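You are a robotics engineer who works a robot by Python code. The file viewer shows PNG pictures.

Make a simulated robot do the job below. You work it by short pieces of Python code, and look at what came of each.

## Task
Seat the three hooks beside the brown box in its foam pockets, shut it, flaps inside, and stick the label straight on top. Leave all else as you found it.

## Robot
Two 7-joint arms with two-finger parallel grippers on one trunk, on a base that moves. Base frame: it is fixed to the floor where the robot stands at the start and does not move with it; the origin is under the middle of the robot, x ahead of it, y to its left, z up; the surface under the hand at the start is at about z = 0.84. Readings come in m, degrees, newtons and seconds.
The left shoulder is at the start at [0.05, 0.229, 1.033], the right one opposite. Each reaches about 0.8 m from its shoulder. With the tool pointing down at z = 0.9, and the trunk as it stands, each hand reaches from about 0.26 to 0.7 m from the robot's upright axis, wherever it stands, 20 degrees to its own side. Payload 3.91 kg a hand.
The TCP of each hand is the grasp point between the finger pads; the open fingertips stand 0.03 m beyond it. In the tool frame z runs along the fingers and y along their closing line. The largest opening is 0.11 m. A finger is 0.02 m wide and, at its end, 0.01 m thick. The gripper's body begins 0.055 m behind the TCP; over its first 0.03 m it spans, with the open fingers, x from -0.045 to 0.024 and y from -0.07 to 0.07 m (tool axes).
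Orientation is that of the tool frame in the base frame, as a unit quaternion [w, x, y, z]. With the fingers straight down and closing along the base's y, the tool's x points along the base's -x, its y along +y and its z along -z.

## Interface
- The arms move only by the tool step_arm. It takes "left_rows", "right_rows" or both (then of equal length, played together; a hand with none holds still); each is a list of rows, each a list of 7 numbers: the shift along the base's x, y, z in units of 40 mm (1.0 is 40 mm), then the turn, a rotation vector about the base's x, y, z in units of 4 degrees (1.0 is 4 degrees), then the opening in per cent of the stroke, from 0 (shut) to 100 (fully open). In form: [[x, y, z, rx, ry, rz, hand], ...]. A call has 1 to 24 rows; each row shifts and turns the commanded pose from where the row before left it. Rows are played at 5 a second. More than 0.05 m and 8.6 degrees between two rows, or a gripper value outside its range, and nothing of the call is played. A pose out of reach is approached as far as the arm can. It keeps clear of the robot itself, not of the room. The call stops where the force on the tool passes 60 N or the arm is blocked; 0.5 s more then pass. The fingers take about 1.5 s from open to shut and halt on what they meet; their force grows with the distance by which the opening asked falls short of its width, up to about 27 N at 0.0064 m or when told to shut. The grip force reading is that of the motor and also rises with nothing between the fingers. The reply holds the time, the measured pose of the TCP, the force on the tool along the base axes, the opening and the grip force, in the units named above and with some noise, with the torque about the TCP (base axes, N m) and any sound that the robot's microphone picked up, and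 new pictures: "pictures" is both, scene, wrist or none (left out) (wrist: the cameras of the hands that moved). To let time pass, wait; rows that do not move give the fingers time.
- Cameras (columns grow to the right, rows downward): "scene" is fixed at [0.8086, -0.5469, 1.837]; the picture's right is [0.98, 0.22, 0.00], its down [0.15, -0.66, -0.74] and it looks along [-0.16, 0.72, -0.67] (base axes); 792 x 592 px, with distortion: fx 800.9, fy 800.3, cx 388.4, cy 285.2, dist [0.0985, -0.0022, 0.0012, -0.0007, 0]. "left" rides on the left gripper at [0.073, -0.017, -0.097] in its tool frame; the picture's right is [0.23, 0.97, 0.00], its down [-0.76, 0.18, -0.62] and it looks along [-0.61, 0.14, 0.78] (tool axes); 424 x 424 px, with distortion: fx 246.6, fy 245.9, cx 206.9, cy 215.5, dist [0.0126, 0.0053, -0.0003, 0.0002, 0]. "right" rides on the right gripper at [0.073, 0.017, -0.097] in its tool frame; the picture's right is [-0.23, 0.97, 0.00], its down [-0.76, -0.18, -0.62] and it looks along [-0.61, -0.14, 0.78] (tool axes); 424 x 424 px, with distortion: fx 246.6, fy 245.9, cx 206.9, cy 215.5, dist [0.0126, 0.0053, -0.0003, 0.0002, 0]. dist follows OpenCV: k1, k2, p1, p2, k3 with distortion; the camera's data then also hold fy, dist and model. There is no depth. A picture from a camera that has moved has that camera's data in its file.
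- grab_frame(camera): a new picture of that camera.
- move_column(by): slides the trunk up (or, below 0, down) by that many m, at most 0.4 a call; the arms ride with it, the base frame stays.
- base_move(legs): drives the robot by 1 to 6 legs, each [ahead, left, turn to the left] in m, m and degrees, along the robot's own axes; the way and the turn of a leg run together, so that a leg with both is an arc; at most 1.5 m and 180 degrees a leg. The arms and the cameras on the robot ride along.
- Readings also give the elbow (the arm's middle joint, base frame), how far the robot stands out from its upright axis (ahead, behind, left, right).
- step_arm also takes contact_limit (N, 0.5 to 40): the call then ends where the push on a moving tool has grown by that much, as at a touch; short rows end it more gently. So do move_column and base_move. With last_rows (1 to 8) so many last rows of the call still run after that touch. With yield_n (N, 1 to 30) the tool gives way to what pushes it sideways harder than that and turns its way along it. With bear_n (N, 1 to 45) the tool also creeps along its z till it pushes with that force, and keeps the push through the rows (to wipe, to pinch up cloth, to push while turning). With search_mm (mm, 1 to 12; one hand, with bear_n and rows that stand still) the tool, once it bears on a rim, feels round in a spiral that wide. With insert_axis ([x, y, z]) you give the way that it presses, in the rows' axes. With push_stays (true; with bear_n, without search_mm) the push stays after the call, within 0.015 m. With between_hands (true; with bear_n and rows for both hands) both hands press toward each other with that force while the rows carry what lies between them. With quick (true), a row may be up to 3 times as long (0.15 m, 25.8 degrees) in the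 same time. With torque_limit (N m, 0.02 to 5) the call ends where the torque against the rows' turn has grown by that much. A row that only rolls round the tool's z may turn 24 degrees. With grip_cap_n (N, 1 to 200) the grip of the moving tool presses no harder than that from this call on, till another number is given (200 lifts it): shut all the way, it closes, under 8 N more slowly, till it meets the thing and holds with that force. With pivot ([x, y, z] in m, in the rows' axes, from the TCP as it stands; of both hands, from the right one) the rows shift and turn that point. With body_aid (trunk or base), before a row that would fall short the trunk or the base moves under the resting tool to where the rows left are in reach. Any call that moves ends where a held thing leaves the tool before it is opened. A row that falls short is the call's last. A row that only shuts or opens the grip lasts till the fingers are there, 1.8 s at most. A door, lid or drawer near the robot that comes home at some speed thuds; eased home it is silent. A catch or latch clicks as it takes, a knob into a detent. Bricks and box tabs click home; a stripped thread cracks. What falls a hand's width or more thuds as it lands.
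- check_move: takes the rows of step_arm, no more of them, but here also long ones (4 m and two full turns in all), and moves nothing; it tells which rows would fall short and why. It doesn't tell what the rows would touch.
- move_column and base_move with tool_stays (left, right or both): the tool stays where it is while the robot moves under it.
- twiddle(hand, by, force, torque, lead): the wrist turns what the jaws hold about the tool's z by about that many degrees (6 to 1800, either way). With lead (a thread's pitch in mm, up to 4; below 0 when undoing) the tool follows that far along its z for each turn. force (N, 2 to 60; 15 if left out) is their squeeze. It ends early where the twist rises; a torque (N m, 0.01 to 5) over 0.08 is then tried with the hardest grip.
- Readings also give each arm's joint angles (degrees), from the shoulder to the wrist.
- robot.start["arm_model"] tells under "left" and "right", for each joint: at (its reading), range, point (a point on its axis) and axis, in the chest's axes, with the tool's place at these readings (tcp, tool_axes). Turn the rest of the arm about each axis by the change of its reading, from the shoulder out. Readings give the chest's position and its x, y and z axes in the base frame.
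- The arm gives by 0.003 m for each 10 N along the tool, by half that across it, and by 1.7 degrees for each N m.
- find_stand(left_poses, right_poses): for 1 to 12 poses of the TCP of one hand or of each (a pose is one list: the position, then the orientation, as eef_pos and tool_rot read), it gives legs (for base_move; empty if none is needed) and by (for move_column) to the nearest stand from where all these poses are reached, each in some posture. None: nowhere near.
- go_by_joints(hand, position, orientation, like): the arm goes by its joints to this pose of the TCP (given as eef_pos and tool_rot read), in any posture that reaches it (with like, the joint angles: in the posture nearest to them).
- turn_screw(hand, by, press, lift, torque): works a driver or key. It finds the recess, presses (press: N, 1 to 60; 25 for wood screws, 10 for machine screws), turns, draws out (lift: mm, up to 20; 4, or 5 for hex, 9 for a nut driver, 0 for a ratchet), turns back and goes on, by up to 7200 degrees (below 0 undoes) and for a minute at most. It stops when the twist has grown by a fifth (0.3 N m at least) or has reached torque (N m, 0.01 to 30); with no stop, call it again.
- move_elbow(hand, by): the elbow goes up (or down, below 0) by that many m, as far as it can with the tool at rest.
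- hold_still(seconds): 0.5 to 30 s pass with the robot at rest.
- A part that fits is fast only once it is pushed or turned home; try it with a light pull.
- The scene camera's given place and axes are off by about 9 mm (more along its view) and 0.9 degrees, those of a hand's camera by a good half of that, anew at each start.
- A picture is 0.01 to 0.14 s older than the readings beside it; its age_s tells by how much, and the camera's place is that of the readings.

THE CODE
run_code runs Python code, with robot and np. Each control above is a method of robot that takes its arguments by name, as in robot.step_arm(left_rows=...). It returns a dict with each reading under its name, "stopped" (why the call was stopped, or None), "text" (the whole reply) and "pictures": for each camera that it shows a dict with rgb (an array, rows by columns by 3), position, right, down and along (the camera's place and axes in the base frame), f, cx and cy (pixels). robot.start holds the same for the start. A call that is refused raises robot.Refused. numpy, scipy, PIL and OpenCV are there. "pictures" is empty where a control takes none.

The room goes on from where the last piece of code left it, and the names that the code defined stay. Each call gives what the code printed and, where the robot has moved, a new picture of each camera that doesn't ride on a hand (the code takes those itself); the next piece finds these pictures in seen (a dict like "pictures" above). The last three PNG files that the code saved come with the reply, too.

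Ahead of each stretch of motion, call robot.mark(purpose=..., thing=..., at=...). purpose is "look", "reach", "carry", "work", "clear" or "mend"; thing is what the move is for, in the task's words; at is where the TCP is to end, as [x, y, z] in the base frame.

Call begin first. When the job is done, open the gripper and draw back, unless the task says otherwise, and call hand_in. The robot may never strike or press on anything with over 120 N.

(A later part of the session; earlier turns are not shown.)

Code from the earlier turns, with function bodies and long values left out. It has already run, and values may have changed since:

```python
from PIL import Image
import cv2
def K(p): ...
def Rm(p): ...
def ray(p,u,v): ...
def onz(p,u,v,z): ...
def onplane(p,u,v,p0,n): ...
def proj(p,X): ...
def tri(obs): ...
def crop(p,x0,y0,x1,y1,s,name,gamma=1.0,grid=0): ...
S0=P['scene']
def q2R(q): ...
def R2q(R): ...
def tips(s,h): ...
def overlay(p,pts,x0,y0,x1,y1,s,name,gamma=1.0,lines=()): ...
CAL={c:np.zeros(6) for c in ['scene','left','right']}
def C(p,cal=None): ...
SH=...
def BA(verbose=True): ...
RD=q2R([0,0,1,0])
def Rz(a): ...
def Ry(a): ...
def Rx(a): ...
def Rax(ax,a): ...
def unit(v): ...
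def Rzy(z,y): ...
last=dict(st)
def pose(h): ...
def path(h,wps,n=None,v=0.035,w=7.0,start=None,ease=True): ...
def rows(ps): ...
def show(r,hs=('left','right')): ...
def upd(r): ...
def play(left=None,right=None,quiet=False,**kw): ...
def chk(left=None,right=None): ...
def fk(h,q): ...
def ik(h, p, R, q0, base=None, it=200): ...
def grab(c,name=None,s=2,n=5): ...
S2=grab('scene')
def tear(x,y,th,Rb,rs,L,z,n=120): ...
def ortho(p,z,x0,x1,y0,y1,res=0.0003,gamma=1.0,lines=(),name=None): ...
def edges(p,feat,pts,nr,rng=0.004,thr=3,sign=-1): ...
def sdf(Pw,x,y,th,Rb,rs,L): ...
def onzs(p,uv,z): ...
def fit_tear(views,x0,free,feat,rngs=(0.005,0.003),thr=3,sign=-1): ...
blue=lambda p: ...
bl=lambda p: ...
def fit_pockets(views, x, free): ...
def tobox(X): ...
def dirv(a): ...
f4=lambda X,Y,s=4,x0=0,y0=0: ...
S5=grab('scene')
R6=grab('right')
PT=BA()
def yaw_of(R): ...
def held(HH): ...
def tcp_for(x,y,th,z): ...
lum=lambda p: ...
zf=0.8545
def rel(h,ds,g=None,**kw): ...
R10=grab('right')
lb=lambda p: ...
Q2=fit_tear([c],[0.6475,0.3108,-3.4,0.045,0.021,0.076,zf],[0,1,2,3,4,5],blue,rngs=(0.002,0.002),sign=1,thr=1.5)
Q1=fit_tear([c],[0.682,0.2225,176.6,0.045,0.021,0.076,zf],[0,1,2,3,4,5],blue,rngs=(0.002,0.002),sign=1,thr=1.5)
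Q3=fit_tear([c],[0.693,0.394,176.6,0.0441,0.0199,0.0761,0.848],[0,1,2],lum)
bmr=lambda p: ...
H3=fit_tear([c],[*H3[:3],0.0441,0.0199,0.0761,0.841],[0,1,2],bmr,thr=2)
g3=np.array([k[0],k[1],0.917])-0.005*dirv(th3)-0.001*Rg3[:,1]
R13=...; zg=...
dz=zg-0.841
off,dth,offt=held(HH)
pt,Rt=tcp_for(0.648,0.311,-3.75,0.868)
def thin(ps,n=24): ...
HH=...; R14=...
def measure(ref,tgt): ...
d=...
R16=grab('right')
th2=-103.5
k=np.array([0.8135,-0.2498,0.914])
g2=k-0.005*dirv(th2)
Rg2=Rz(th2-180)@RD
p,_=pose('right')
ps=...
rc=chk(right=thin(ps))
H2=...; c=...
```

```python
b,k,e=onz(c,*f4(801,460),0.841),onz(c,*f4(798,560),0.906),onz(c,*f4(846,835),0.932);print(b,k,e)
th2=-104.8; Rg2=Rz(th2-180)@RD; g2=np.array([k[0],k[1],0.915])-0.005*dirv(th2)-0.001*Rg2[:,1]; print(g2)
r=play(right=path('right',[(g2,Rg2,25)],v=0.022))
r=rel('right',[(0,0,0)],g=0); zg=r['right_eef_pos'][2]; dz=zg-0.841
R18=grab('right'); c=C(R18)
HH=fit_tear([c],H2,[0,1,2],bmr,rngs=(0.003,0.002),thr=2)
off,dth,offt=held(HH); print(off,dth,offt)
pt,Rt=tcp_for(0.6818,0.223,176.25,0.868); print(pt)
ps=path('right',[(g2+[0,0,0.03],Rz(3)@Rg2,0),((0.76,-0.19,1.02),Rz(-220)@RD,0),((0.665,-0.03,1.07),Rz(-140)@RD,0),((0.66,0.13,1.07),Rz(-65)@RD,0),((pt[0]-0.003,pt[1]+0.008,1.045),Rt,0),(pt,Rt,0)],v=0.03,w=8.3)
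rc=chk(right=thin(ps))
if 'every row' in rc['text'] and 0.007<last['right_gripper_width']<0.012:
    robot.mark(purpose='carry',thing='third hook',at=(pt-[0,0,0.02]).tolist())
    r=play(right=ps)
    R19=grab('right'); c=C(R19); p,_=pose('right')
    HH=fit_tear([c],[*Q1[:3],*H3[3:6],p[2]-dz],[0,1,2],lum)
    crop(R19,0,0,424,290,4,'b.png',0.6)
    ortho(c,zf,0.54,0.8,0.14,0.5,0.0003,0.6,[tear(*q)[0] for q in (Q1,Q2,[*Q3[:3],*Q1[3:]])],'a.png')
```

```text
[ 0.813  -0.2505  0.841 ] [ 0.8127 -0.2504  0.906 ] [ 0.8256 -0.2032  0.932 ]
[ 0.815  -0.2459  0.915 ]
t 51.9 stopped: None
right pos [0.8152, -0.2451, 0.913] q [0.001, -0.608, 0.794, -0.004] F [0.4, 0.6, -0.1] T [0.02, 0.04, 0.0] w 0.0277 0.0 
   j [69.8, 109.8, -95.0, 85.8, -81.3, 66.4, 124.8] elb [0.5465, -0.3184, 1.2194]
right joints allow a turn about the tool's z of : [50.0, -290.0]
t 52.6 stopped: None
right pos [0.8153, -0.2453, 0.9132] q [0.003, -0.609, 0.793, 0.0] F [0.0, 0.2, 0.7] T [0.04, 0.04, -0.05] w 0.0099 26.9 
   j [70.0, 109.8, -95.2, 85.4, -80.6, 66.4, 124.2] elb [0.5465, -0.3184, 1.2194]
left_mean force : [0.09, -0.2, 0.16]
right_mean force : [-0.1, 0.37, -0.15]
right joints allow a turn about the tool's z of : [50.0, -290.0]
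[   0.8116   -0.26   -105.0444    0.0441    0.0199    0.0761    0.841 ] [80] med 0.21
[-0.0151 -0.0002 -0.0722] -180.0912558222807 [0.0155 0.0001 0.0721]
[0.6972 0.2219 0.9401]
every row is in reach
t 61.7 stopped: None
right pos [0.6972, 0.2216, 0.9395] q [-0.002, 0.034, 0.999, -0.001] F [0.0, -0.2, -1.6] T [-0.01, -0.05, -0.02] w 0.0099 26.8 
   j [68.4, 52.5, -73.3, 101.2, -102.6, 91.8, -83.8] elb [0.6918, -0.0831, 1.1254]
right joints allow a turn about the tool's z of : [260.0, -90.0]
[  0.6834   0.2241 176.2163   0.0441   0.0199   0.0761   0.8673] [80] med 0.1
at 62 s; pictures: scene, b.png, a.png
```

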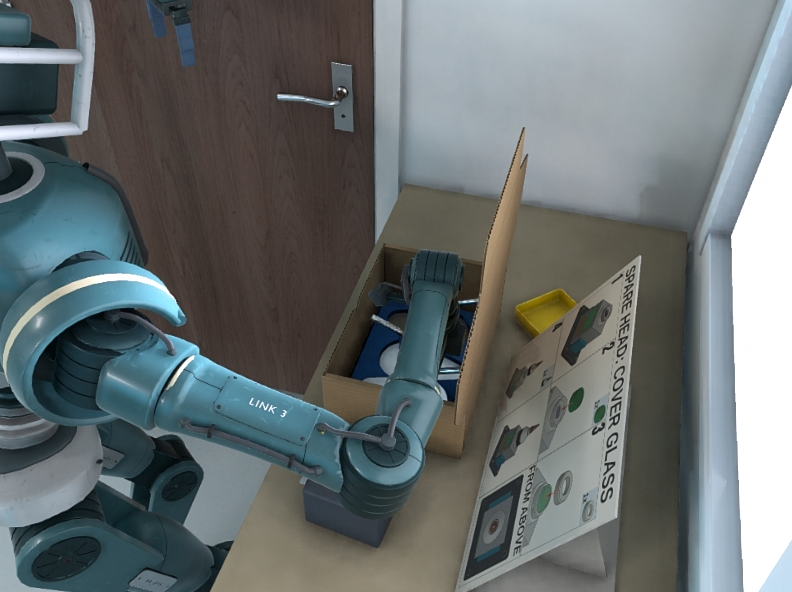

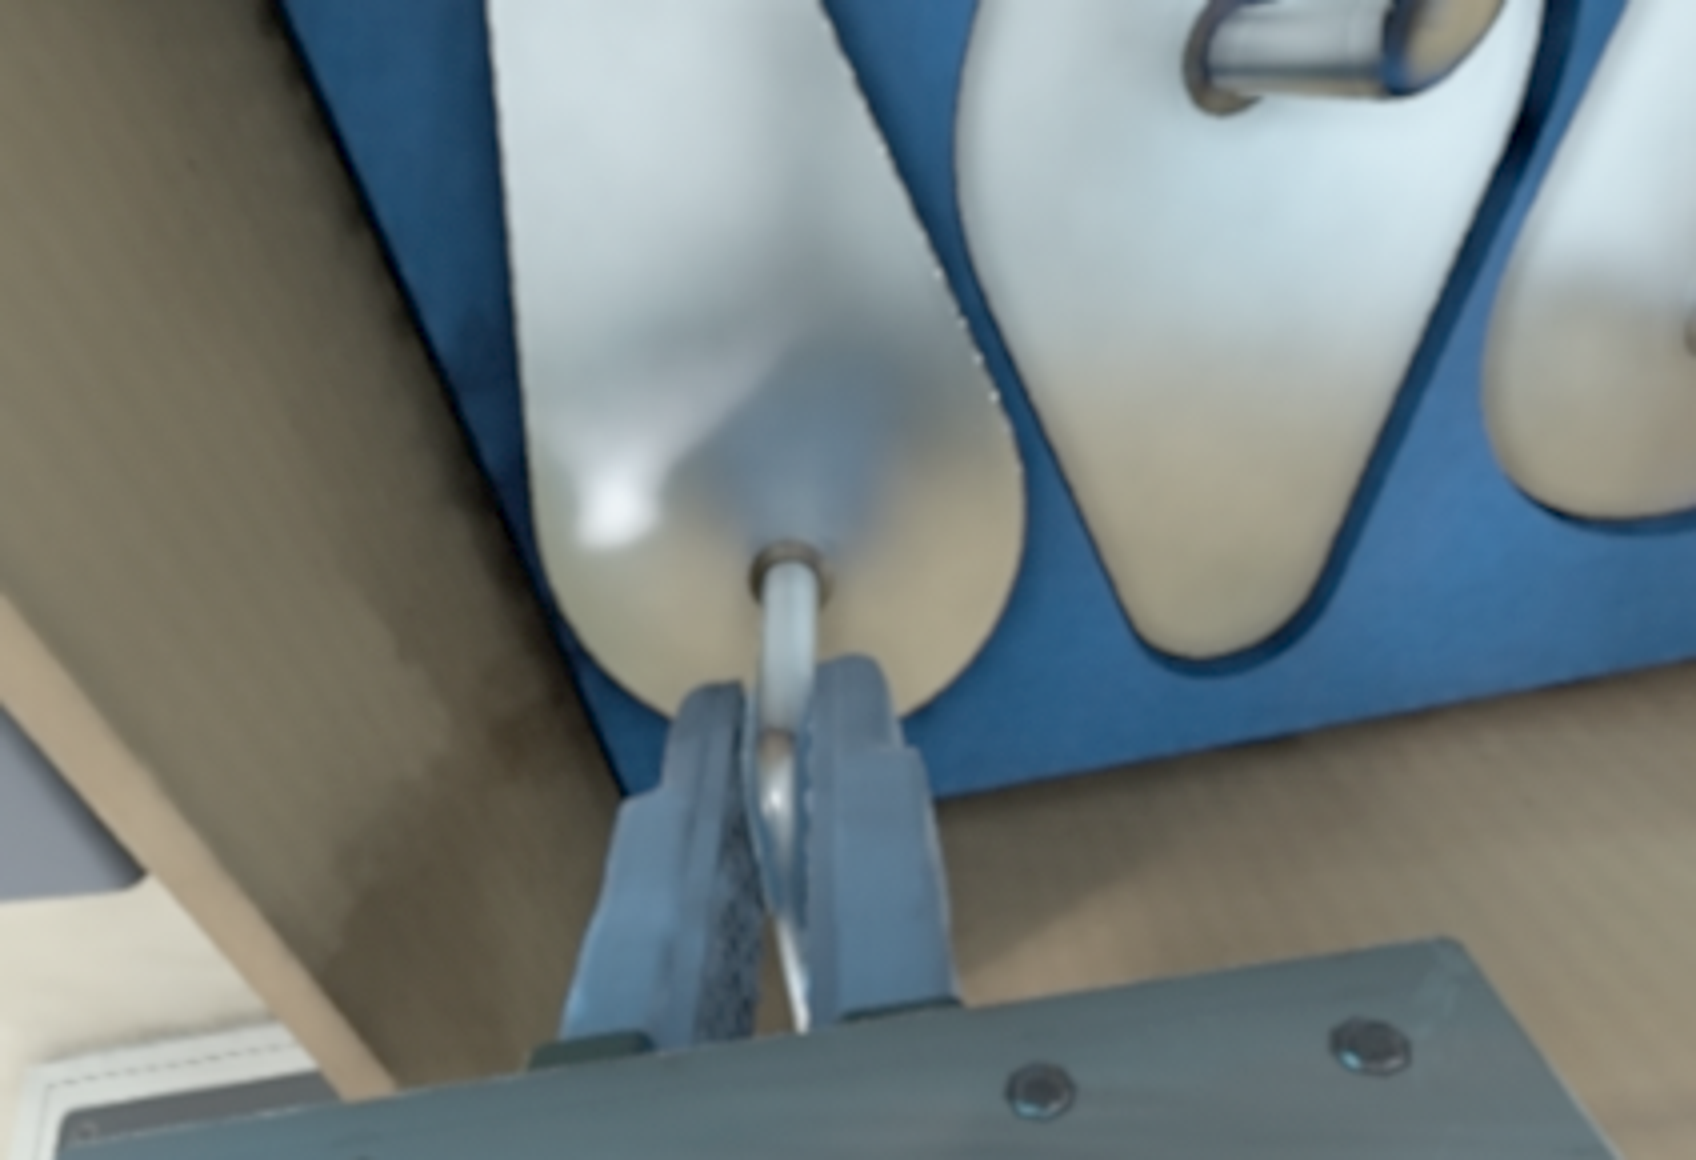

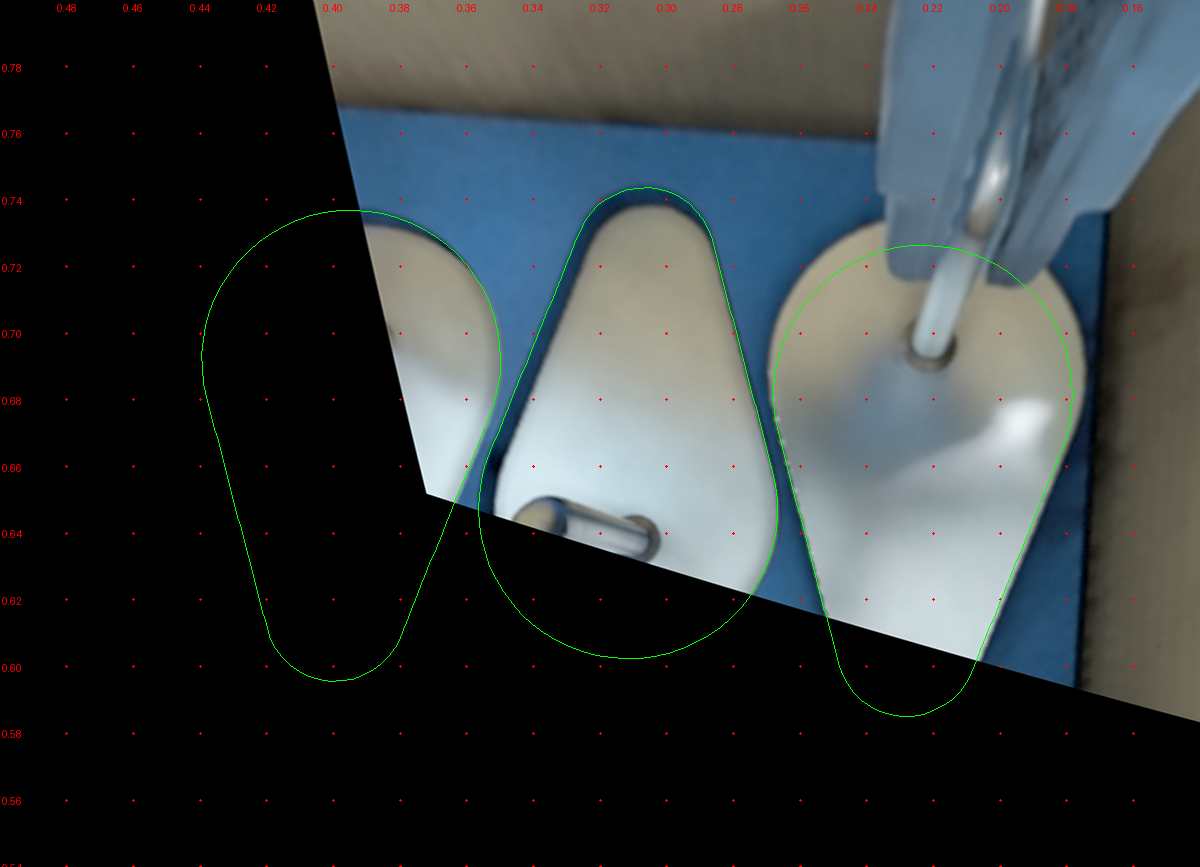

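```python
def measure(ref,tgt):
    Rn=grab('right'); c=C(Rn); p,_=pose('right')
    q=fit_tear([c],ref,[0,1],bmr,rngs=(0.002,0.0015),sign=1,thr=1.5)
    h=fit_tear([c],[*tgt[:3],*H3[3:6],p[2]-dz],[0,1,2],lum)
    d=np.array(tgt[:2])+q[:2]-np.array(ref[:2])-h[:2]; print('need',d,tgt[2]-h[2]); return d,tgt[2]-h[2],Rn
d,a,_=measure(Q2,Q1)
r=rel('right',[(-0.0018,-0.001,-0.0035),(0,0,-0.0035)])
d,a,R20=measure(Q2,Q1)
if np.linalg.norm(d)<0.002:
    d=d*0.7
    r=rel('right',[(d[0],d[1],-0.001)]+[(0,0,-0.003)]*4+[(0,0,-0.002)],contact_limit=9)
R21=grab('right'); crop(R21,0,0,424,290,4,'b.png',0.6); print(last['right_eef_pos'][2]-dz)
```

```text
[ 0.6479  0.3117 -3.7493  0.0448  0.0209  0.0757  0.8545] [85] med 0.2
[  0.6834   0.2241 176.2172   0.0441   0.0199   0.0761   0.8673] [80] med 0.11
need [-0.0011 -0.0008] 0.013612419963038747
t 62.4 stopped: None
right pos [0.6956, 0.2218, 0.934] q [-0.002, 0.034, 0.999, -0.001] F [-0.3, -0.8, -2.1] T [-0.04, -0.01, 0.0] w 0.0099 26.8 
   j [67.7, 52.5, -73.6, 101.2, -103.1, 91.1, -83.6] elb [0.6873, -0.0774, 1.1229]
right joints allow a turn about the tool's z of : [260.0, -90.0]
[ 0.6488  0.3122 -3.7493  0.0448  0.0209  0.0757  0.8545] [85] med 0.18
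[  0.6817   0.2237 176.2056   0.0441   0.0199   0.0761   0.8618] [80] med 0.02
need [0.0014 0.0001] 0.025233593544186306
t 63.8 stopped: None
right pos [0.6959, 0.2226, 0.9195] q [-0.002, 0.034, 0.999, -0.001] F [-0.3, -0.6, 2.1] T [-0.01, -0.05, -0.01] w 0.0099 27.2 
   j [66.4, 52.3, -74.2, 100.5, -104.3, 89.5, -84.0] elb [0.6908, -0.0794, 1.1187]
right joints allow a turn about the tool's z of : [260.0, -90.0]
0.8472999999999999
at 64 s; pictures: scene, b.png
```

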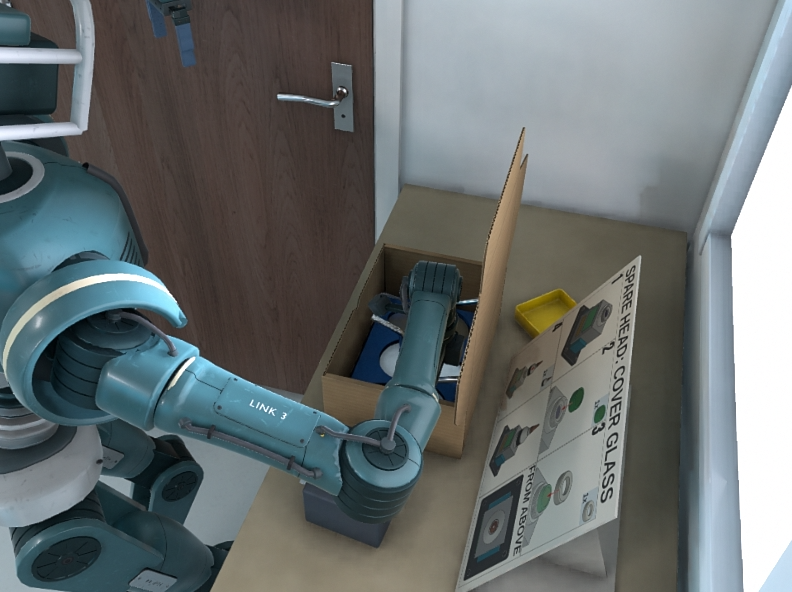

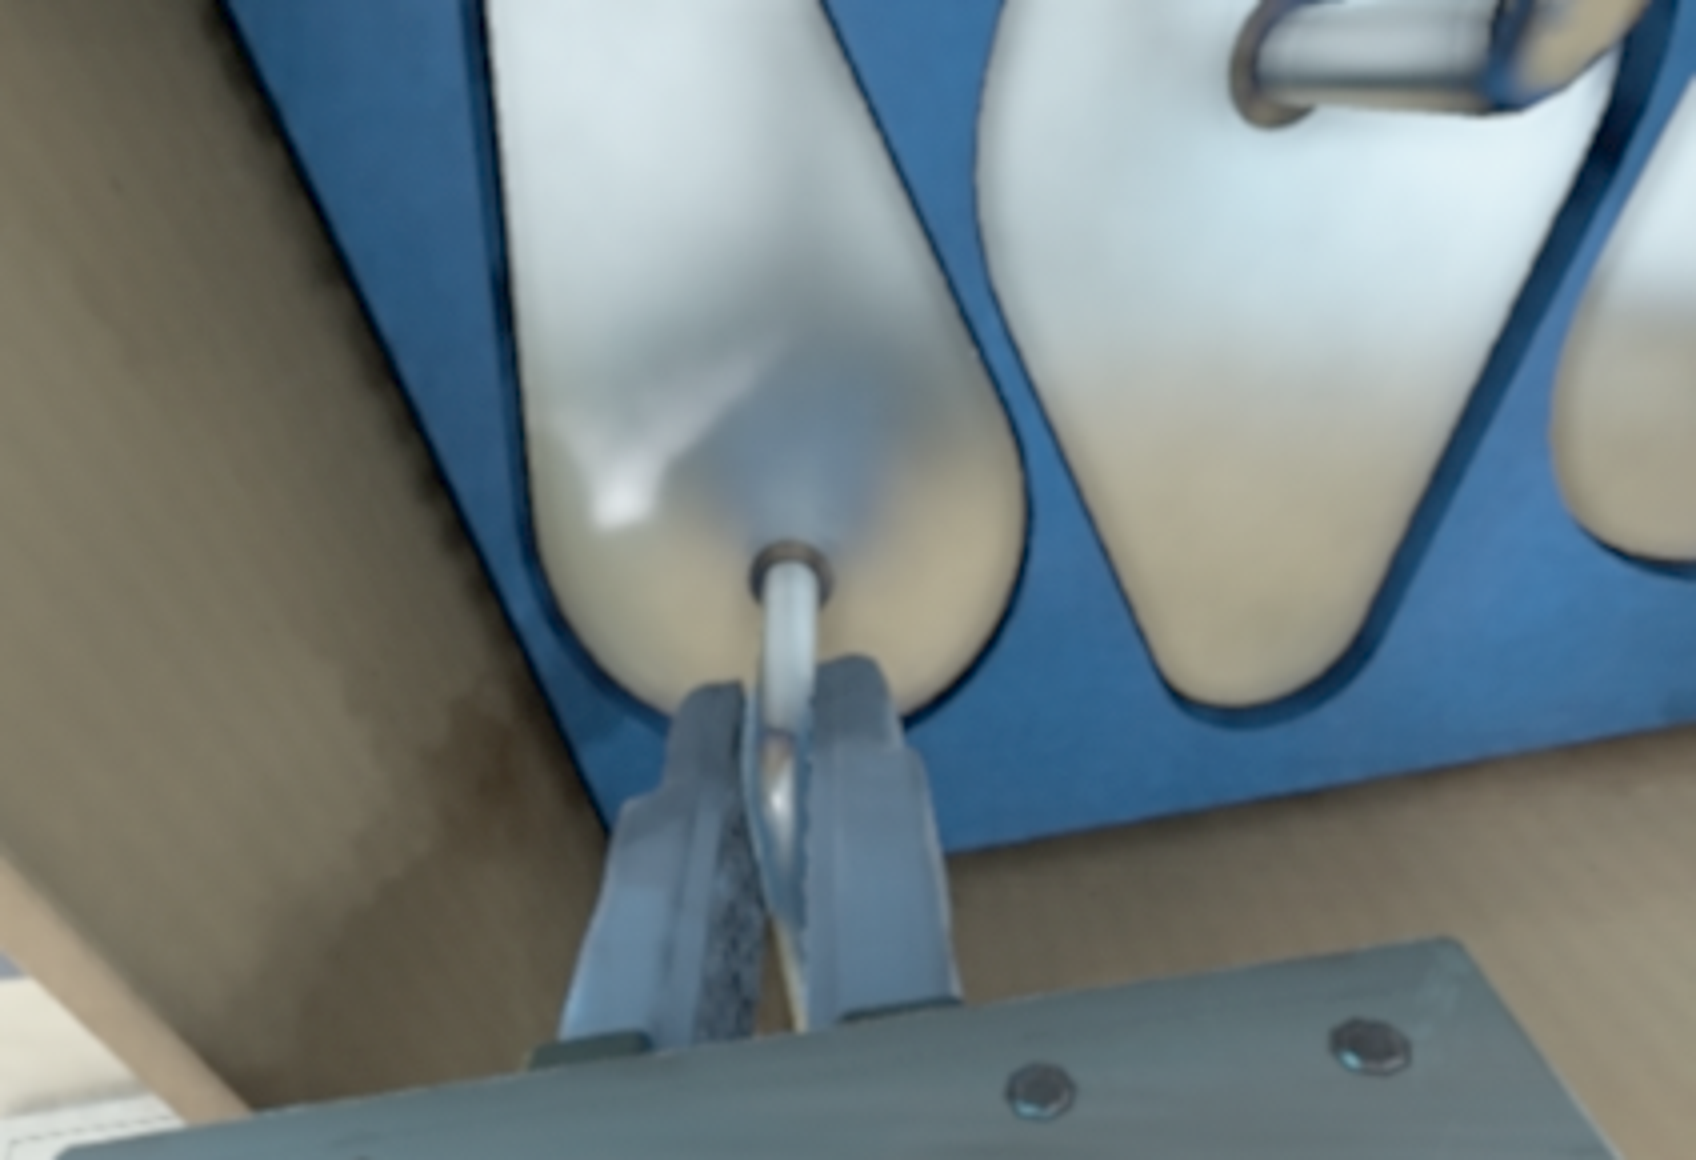

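```python
S21=grab('scene'); S=C(S21)
crop(S21,0,380,280,592,5,'a.png',0.7,20)
B=Rz(45.9); o=np.array([0.1895,0.0712,0])
for w in (-0.04,-0.055):
    print(w,B.T@(onplane(S,178,486,o+w*B[:,1],B[:,1])-o), onplane(C(S0),128,561,[0,w,0],[0,1,0]), onplane(C(S5),188.5,573,[0,w,0],[0,1,0])-[0.12,0,0],B.T@(onplane(S,199,492,o+w*B[:,1],B[:,1])-o))
print('min dist',np.linalg.norm(fk('right',[90,20,-90,141,0,0,0])[2][5]-[0.05,-0.229,0]))
print('chest front',onplane(C(S2),95,410,[0,0.03,0],[0,1,0])-[0.12,0,0])
# box frame
ex=dirv(-3.75); ey=dirv(86.25); ez=np.array([0,0,1.])
c=C(R16)
for n,(X,Y) in dict(n1=(400,412),n2=(705,338),e1=(0,507),e2=(1690,90),o1=(0,455),o2=(1690,35)).items(): print(n,[onz(c,*f4(X,Y),z) for z in (0.955,0.9575)])
print(tri([(c,*f4(400,412)),(C(R14),*f4(487,342))]),tri([(c,*f4(705,338)),(C(R14),*f4(742,280))]))
BF=np.array([0.5607,0.3168,0.84])
print([tobox([q[0],q[1],0.84]) for q in (Q1,Q2,Q3)])
c=C(R10);print('wall',[tobox(onz(c,*f4(X,Y),0.9575)) for X,Y in [(1035,5),(1087,5),(1080,700),(1113,700),(100,905),(118,900)]])
c=C(R6);print('wall',[tobox(onz(c,*f4(X,Y),0.9575)) for X,Y in [(1622,810),(1665,800),(150,418),(105,432),(572,980),(530,975)]])
print(tobox(PT['bFRt']),tobox(PT['bFLt']))
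print('corner',tobox(tri([(C(R6),*f4(1622,810)),(C(R10),*f4(1085,727))])[0]))
```

```text
-0.04 [ 0.111  -0.04    0.6537] [ 0.3006 -0.04    0.7071] [ 0.2759 -0.04    0.7092] [ 0.141  -0.04    0.6094]
-0.055 [ 0.1089 -0.055   0.6749] [ 0.3158 -0.055   0.7407] [ 0.2883 -0.055   0.7427] [ 0.1383 -0.055   0.6314]
min dist 0.2414441511592001
chest front [0.1582 0.03   0.9699]
n1 [array([0.5635, 0.3041, 0.955 ]), array([0.5632, 0.3052, 0.9575])]
n2 [array([0.5648, 0.3261, 0.955 ]), array([0.5644, 0.3264, 0.9575])]
e1 [array([0.5617, 0.2727, 0.955 ]), array([0.5614, 0.2749, 0.9575])]
e2 [array([0.5687, 0.3852, 0.955 ]), array([0.5681, 0.3836, 0.9575])]
o1 [array([0.5587, 0.2756, 0.955 ]), array([0.5585, 0.2777, 0.9575])]
o2 [array([0.566 , 0.3845, 0.955 ]), array([0.5655, 0.3829, 0.9575])]
(array([0.5648, 0.3027, 0.9512]), [array([2.1764, 2.1407]), array([-1.7101, -1.8515])]) (array([0.5676, 0.3246, 0.942 ]), [array([2.6077, 1.674 ]), array([-2.1707, -1.4381])])
[array([ 0.1267, -0.0856,  0.    ]), array([0.0866, 0.0004, 0.    ]), array([0.126 , 0.0863, 0.    ])]
wall [array([0.0629, 0.1462, 0.1175]), array([0.0649, 0.155 , 0.1175]), array([0.2018, 0.1452, 0.1175]), array([0.2038, 0.1536, 0.1175]), array([ 0.2065, -0.149 ,  0.1175]), array([ 0.206 , -0.1425,  0.1175])]
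wall [array([0.2102, 0.1445, 0.1175]), array([0.2104, 0.1544, 0.1175]), array([ 0.0066, -0.1448,  0.1175]), array([ 0.0059, -0.1549,  0.1175]), array([ 0.1748, -0.1439,  0.1175]), array([ 0.1687, -0.1545,  0.1175])]
[ 0.0007 -0.1534  0.1184] [-0.0008  0.153   0.1167]
corner [0.2122 0.1462 0.1152]
at 64 s; pictures: a.png
```

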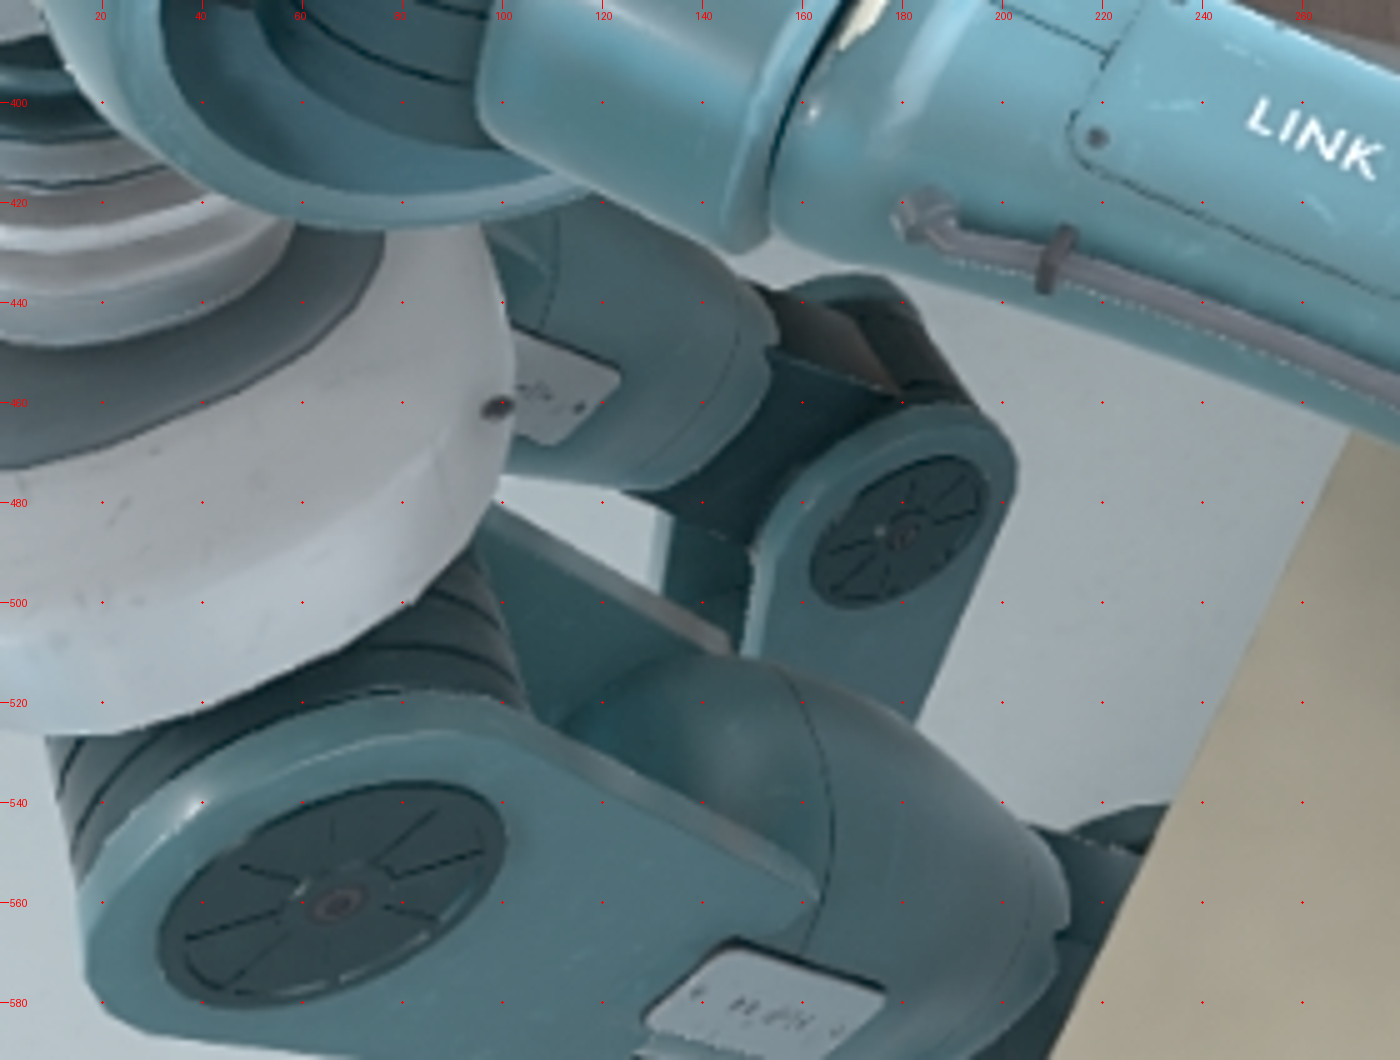

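```python
robot.mark(purpose='clear',thing='third hook',at=[0.61,0.215,1.12])
r=rel('right',[(0,0,0)],g=32)
r=upd(robot.move_column(by=0.075)); show(r,['right'])
R22=grab('right'); crop(R22,0,0,424,290,3,'b.png',0.7)
r=play(right=path('right',[((0.61,0.215,1.12),Rz(-25)@RD,20)],v=0.035))
robot.mark(purpose='reach',thing='lid and its flaps',at=[0.78,0.25,1.24])
dw=np.array([0.21,0.2,0])-np.array([*last['chest position'][:2],0]); h0=45.9; dth_=-49
bd=Rz(-h0-dth_/2)@dw/np.sinc(dth_/360); print(bd)
r=upd(robot.base_move(legs=[[float(bd[0]),float(bd[1]),dth_]])); show(r); print(r['robot x, y, heading'],r['chest position'],r['stands out'])
L23=grab('left'); R23=grab('right'); S23=grab('scene')
crop(L23,0,0,424,300,4,'a.png',0.9,20); crop(R23,0,0,424,290,3,'c.png',0.9)
```

```text
t 64.6 stopped: None
right pos [0.6957, 0.2222, 0.9177] q [-0.002, 0.034, 0.999, 0.0] F [-0.5, -0.2, 0.5] T [-0.02, -0.01, -0.02] w 0.0357 0.1 
   j [66.2, 52.3, -74.3, 100.5, -104.5, 89.2, -84.0] elb [0.6903, -0.0781, 1.1175]
left_mean force : [0.0, 0.02, 0.19]
right_mean force : [-0.33, 0.29, 0.71]
right joints allow a turn about the tool's z of : [260.0, -90.0]
t 66.1 stopped: None
right pos [0.6954, 0.2223, 0.9927] q [-0.002, 0.034, 0.999, -0.001] F [0.0, -0.6, -0.1] T [-0.02, -0.03, -0.04] w 0.0357 0.0 
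   j [67.2, 52.5, -75.3, 100.7, -104.0, 88.9, -83.8] elb [0.6882, -0.0787, 1.1953]
t 67.8 stopped: None
right pos [0.6096, 0.2138, 1.1213] q [0.001, 0.214, 0.977, 0.001] F [-0.4, -0.1, 0.3] T [-0.01, -0.01, 0.0] w 0.0223 0.1 
   j [80.7, 51.3, -70.1, 117.9, -89.4, 103.8, -43.6] elb [0.6972, -0.063, 1.2348]
right joints allow a turn about the tool's z of : [210.0, -120.0]
[0.068  0.1161 0.    ]
t 70.5 stopped: None
left pos [0.6109, 0.5677, 1.292] q [0.001, 0.027, 1.0, 0.0] F [0.2, 0.2, 0.7] T [-0.01, 0.0, 0.01] w 0.1102 0.1 
   j [-10.2, 122.7, 26.2, 99.3, 124.1, -96.8, 22.0] elb [0.3355, 0.6777, 1.4356]
right pos [0.5931, -0.0237, 1.121] q [0.001, 0.601, 0.799, 0.001] F [-0.5, -0.4, -0.1] T [-0.02, -0.01, -0.03] w 0.0223 0.0 
   j [80.6, 51.3, -70.1, 117.9, -89.4, 103.8, -43.8] elb [0.4398, -0.2689, 1.238]
[0.2117, 0.2046, -3.1] [0.2098, 0.2006, 1.2656] [0.456, 0.295, 0.556, 0.526]
at 70 s; pictures: scene, b.png, a.png, c.png
```

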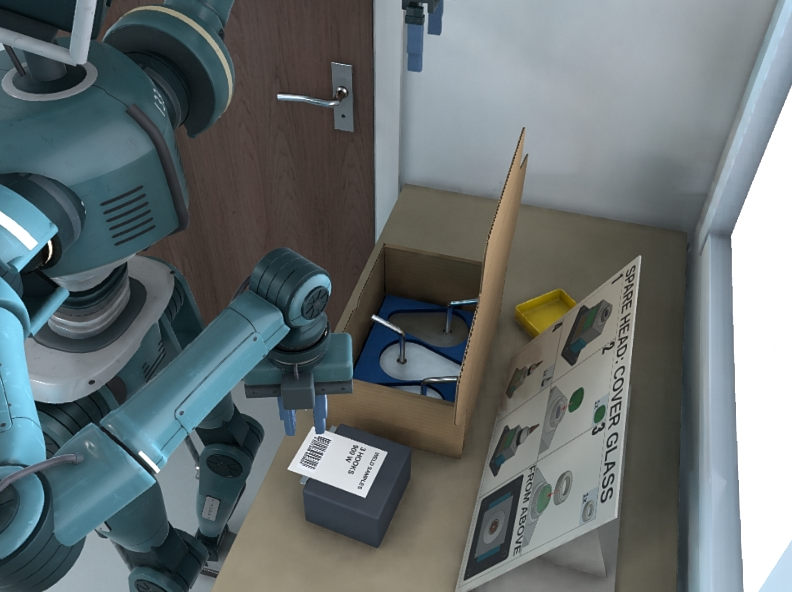

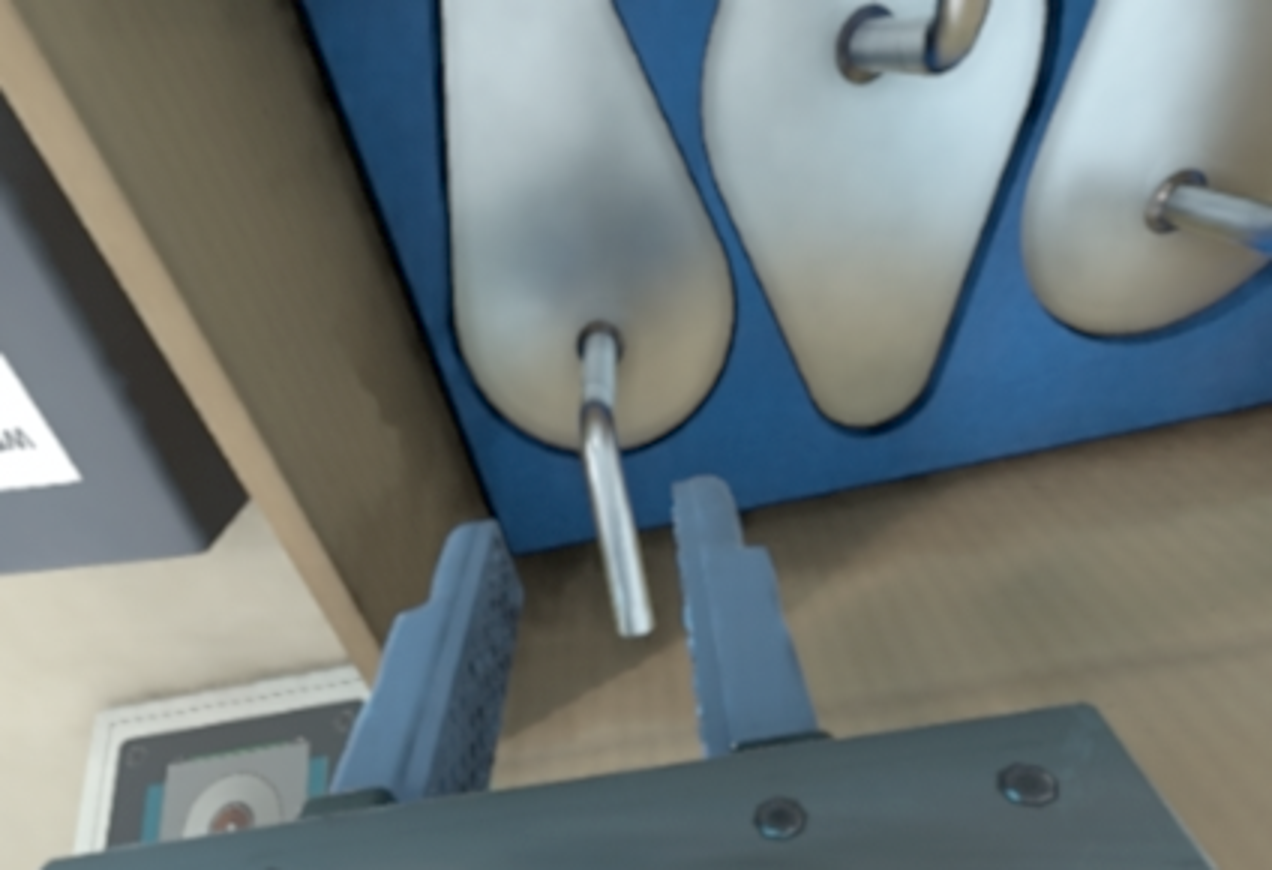

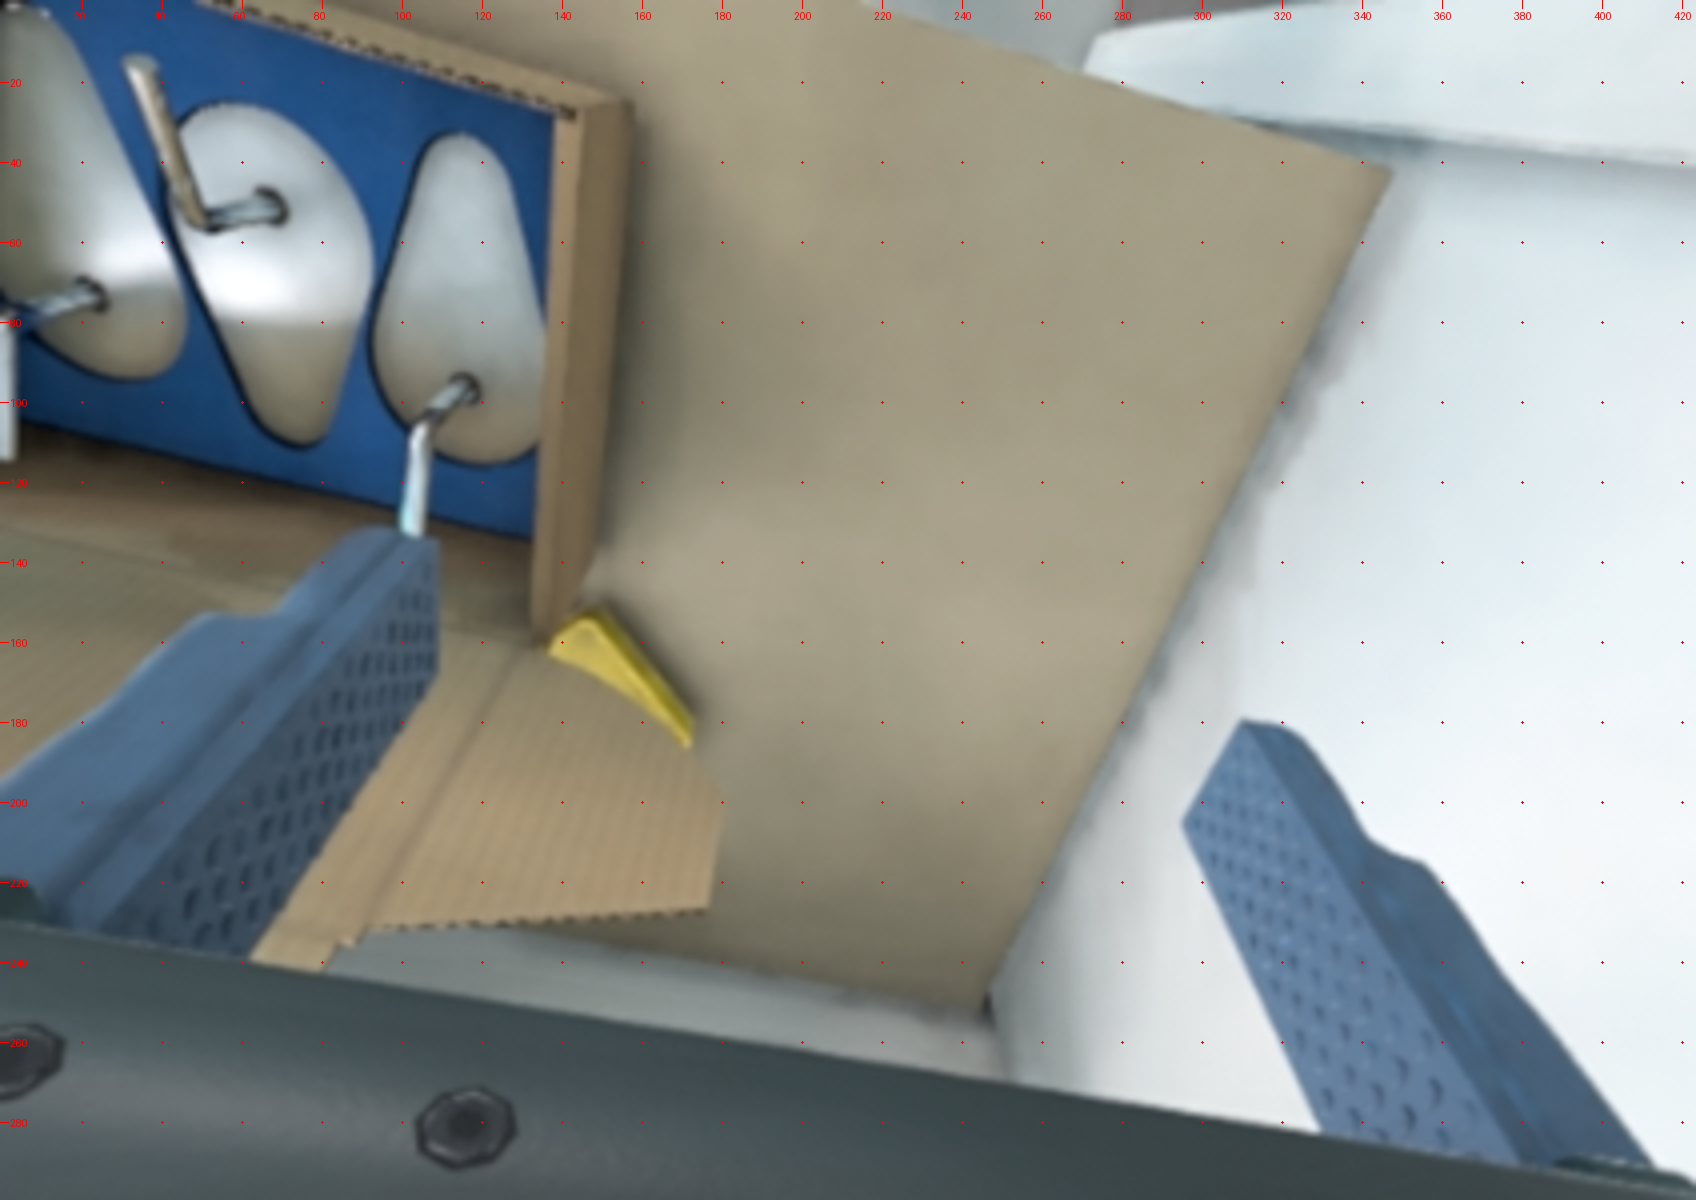

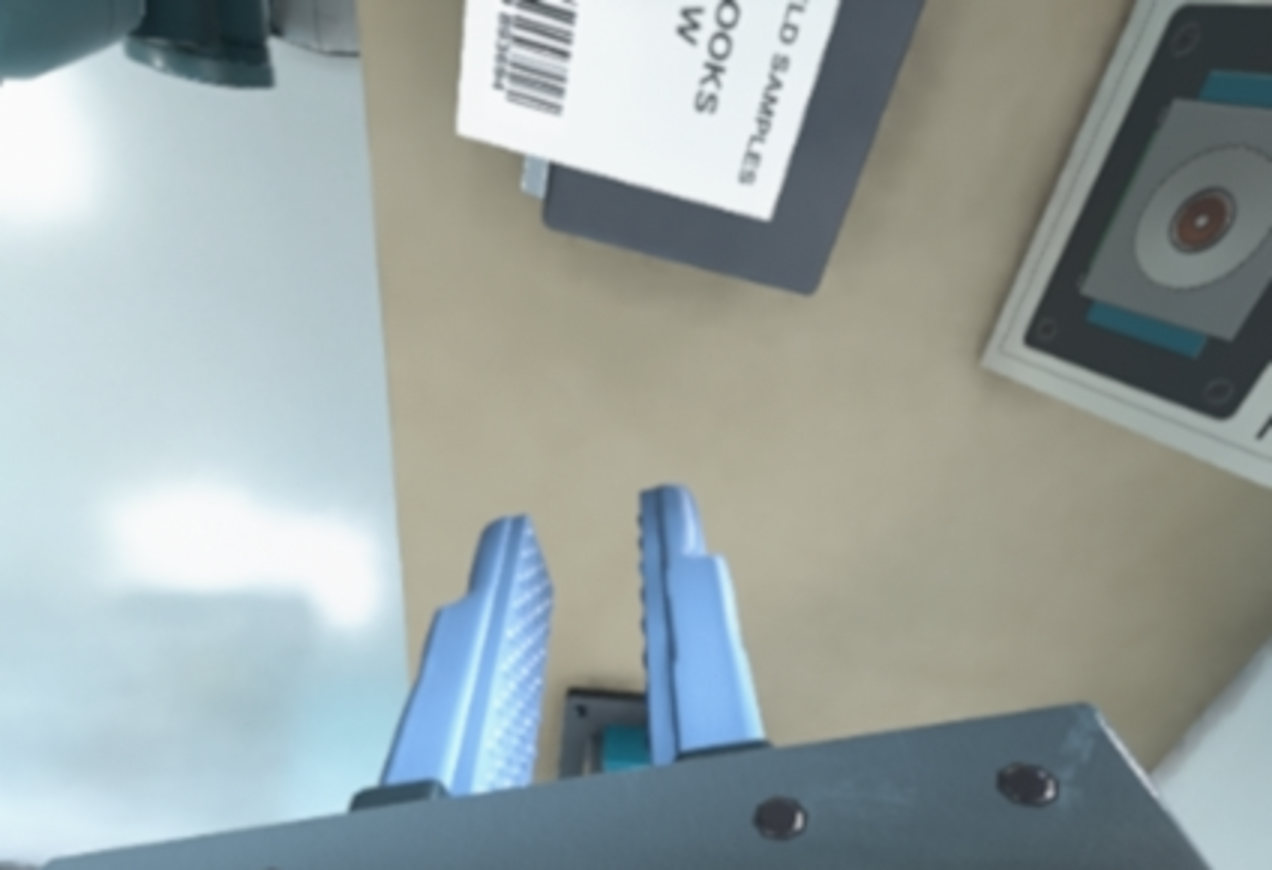

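```python
SH['p3b']=[(L23,115.3,96.7,.8),(R10,*f4(805,376),.8),(R16,*f4(1242,787),1),(R14,*f4(1227,741),1)]
SH['p2b']=[(L23,66.6,51.2,.8),(R16,*f4(808,633),1),(R21,*f4(1268,80),1.5)]
SH['p1b']=[(L23,21.8,73.6,.8),(R21,*f4(791,578),1),(R22,*f4(600,345,3),.8)]
SH['tabFL'].append((L23,348,42.3,1)); SH['labNL'].append((R23,*f4(456,133,3),.7)); SH['labFR'].append((R23,*f4(770,220,3),.7)); SH['sgn'].append((R23,*f4(1202,221,3),.6))
SH['bFLt'].append((L23,145,26,1)); SH['flapL']=[(L23,177,226.7,.7),(S0,527,153.5,.7)]; SH.pop('notch')
PT=BA(False)
for k in CAL: print(k,CAL[k][:3]*1000,np.degrees(CAL[k][3:]))
for k in ['p1b','p2b','p3b','bFLt','bFRt','flapL','foamBL','foamBR']: print(k,tobox(PT[k]),[np.round(proj(C(p),PT[k])[0]-[u,v],1).tolist() for p,u,v,_ in SH[k]])
for k in ['labNL','labNL2','labFR','labFL','bar']: print(k,PT[k])
def ortho_plane(p,o,a,b,ar,br,res,gamma=0.8,name=None,step=0.02):
    A,Bq=np.meshgrid(np.arange(*ar,res),np.arange(br[1],br[0],-res)); X=o+A[...,None]*a+Bq[...,None]*b
    uv=proj(p,X.reshape(-1,3)).reshape(*A.shape,2).astype(np.float32)
    im=Image.fromarray(cv2.remap((255*(p['rgb']/255.)**gamma).astype(np.uint8),uv[...,0],uv[...,1],cv2.INTER_CUBIC))
    from PIL import ImageDraw
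    d=ImageDraw.Draw(im)
    for x in np.arange(np.ceil(ar[0]/step)*step,ar[1],step):
        d.text(((x-ar[0])/res-10,2),'%.2f'%x,fill=(255,0,0))
        for y in np.arange(np.ceil(br[0]/step)*step,br[1],step):
            d.ellipse([(x-ar[0])/res-1,(br[1]-y)/res-1,(x-ar[0])/res+1,(br[1]-y)/res+1],fill=(255,0,0)); d.text((2,(br[1]-y)/res-5),'%.2f'%y,fill=(255,0,0))
    if name: im.save(name)
    return im
ortho_plane(C(L23),BF+0.2095*ex,ey,ez,(0.06,0.28),(0.08,0.36),0.0004,1.2,'a.png')
S=C(S23)
for n,(u,v),yb in [('lidNR',(480.5,293),-0.143),('tuckNR',(487,240),-0.135),('tuckFL',(523.5,127),0.135),('lidFL',(520,168),0.143),('flapR',(457.5,381),-0.25),('BRb',(460.3,457.8),-0.153)]:
    print(n,tobox(onplane(S,u,v,BF+yb*ey,ey)))
```

```text
scene [ 2.7841 -1.0975  0.644 ] [0.9114 0.2782 0.4142]
left [-2.1994  3.4125  8.1433] [ 0.0429 -0.0636  0.2595]
right [  5.0191  -0.0178 -10.193 ] [ 0.6333 -0.513   0.3075]
p1b [ 0.1376 -0.0874  0.0022] [[0.3, -0.6], [-0.6, 0.4], [0.5, 0.0]]
p2b [ 0.0799 -0.0018  0.002 ] [[0.2, 0.2], [0.1, 0.3], [-0.5, -0.6]]
p3b [0.1346 0.0857 0.0072] [[-0.1, 0.1], [-0.1, 0.3], [0.7, 0.6], [-0.5, -1.2]]
bFLt [-0.0005  0.1542  0.1156] [[0.1, -0.0], [0.2, -0.2], [-0.3, 0.1]]
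bFRt [ 0.0011 -0.1535  0.1183] [[-0.1, -0.1], [0.2, 0.0]]
flapL [0.2095 0.2499 0.2753] [[-0.0, -0.0], [0.0, -0.0]]
foamBL [0.2055 0.1379 0.0102] [[-0.6, -0.9], [0.1, -0.5], [0.1, 1.0]]
foamBR [ 0.2315 -0.1881 -0.0235] [[-0.0, -0.0], [0.0, 0.0]]
labNL [0.5403 0.0301 0.9134]
labNL2 [0.553  0.1063 0.9141]
labFR [0.6538 0.0107 0.915 ]
labFL [0.6662 0.0867 0.9151]
bar [0.5628 0.0137 0.9133]
lidNR [ 0.2132 -0.143   0.3293]
tuckNR [ 0.2128 -0.135   0.406 ]
tuckFL [0.2095 0.135  0.3927]
lidFL [0.212  0.143  0.3195]
flapR [ 0.2123 -0.25    0.2873]
BRb [ 0.2113 -0.153   0.0026]
at 70 s; pictures: a.png
```

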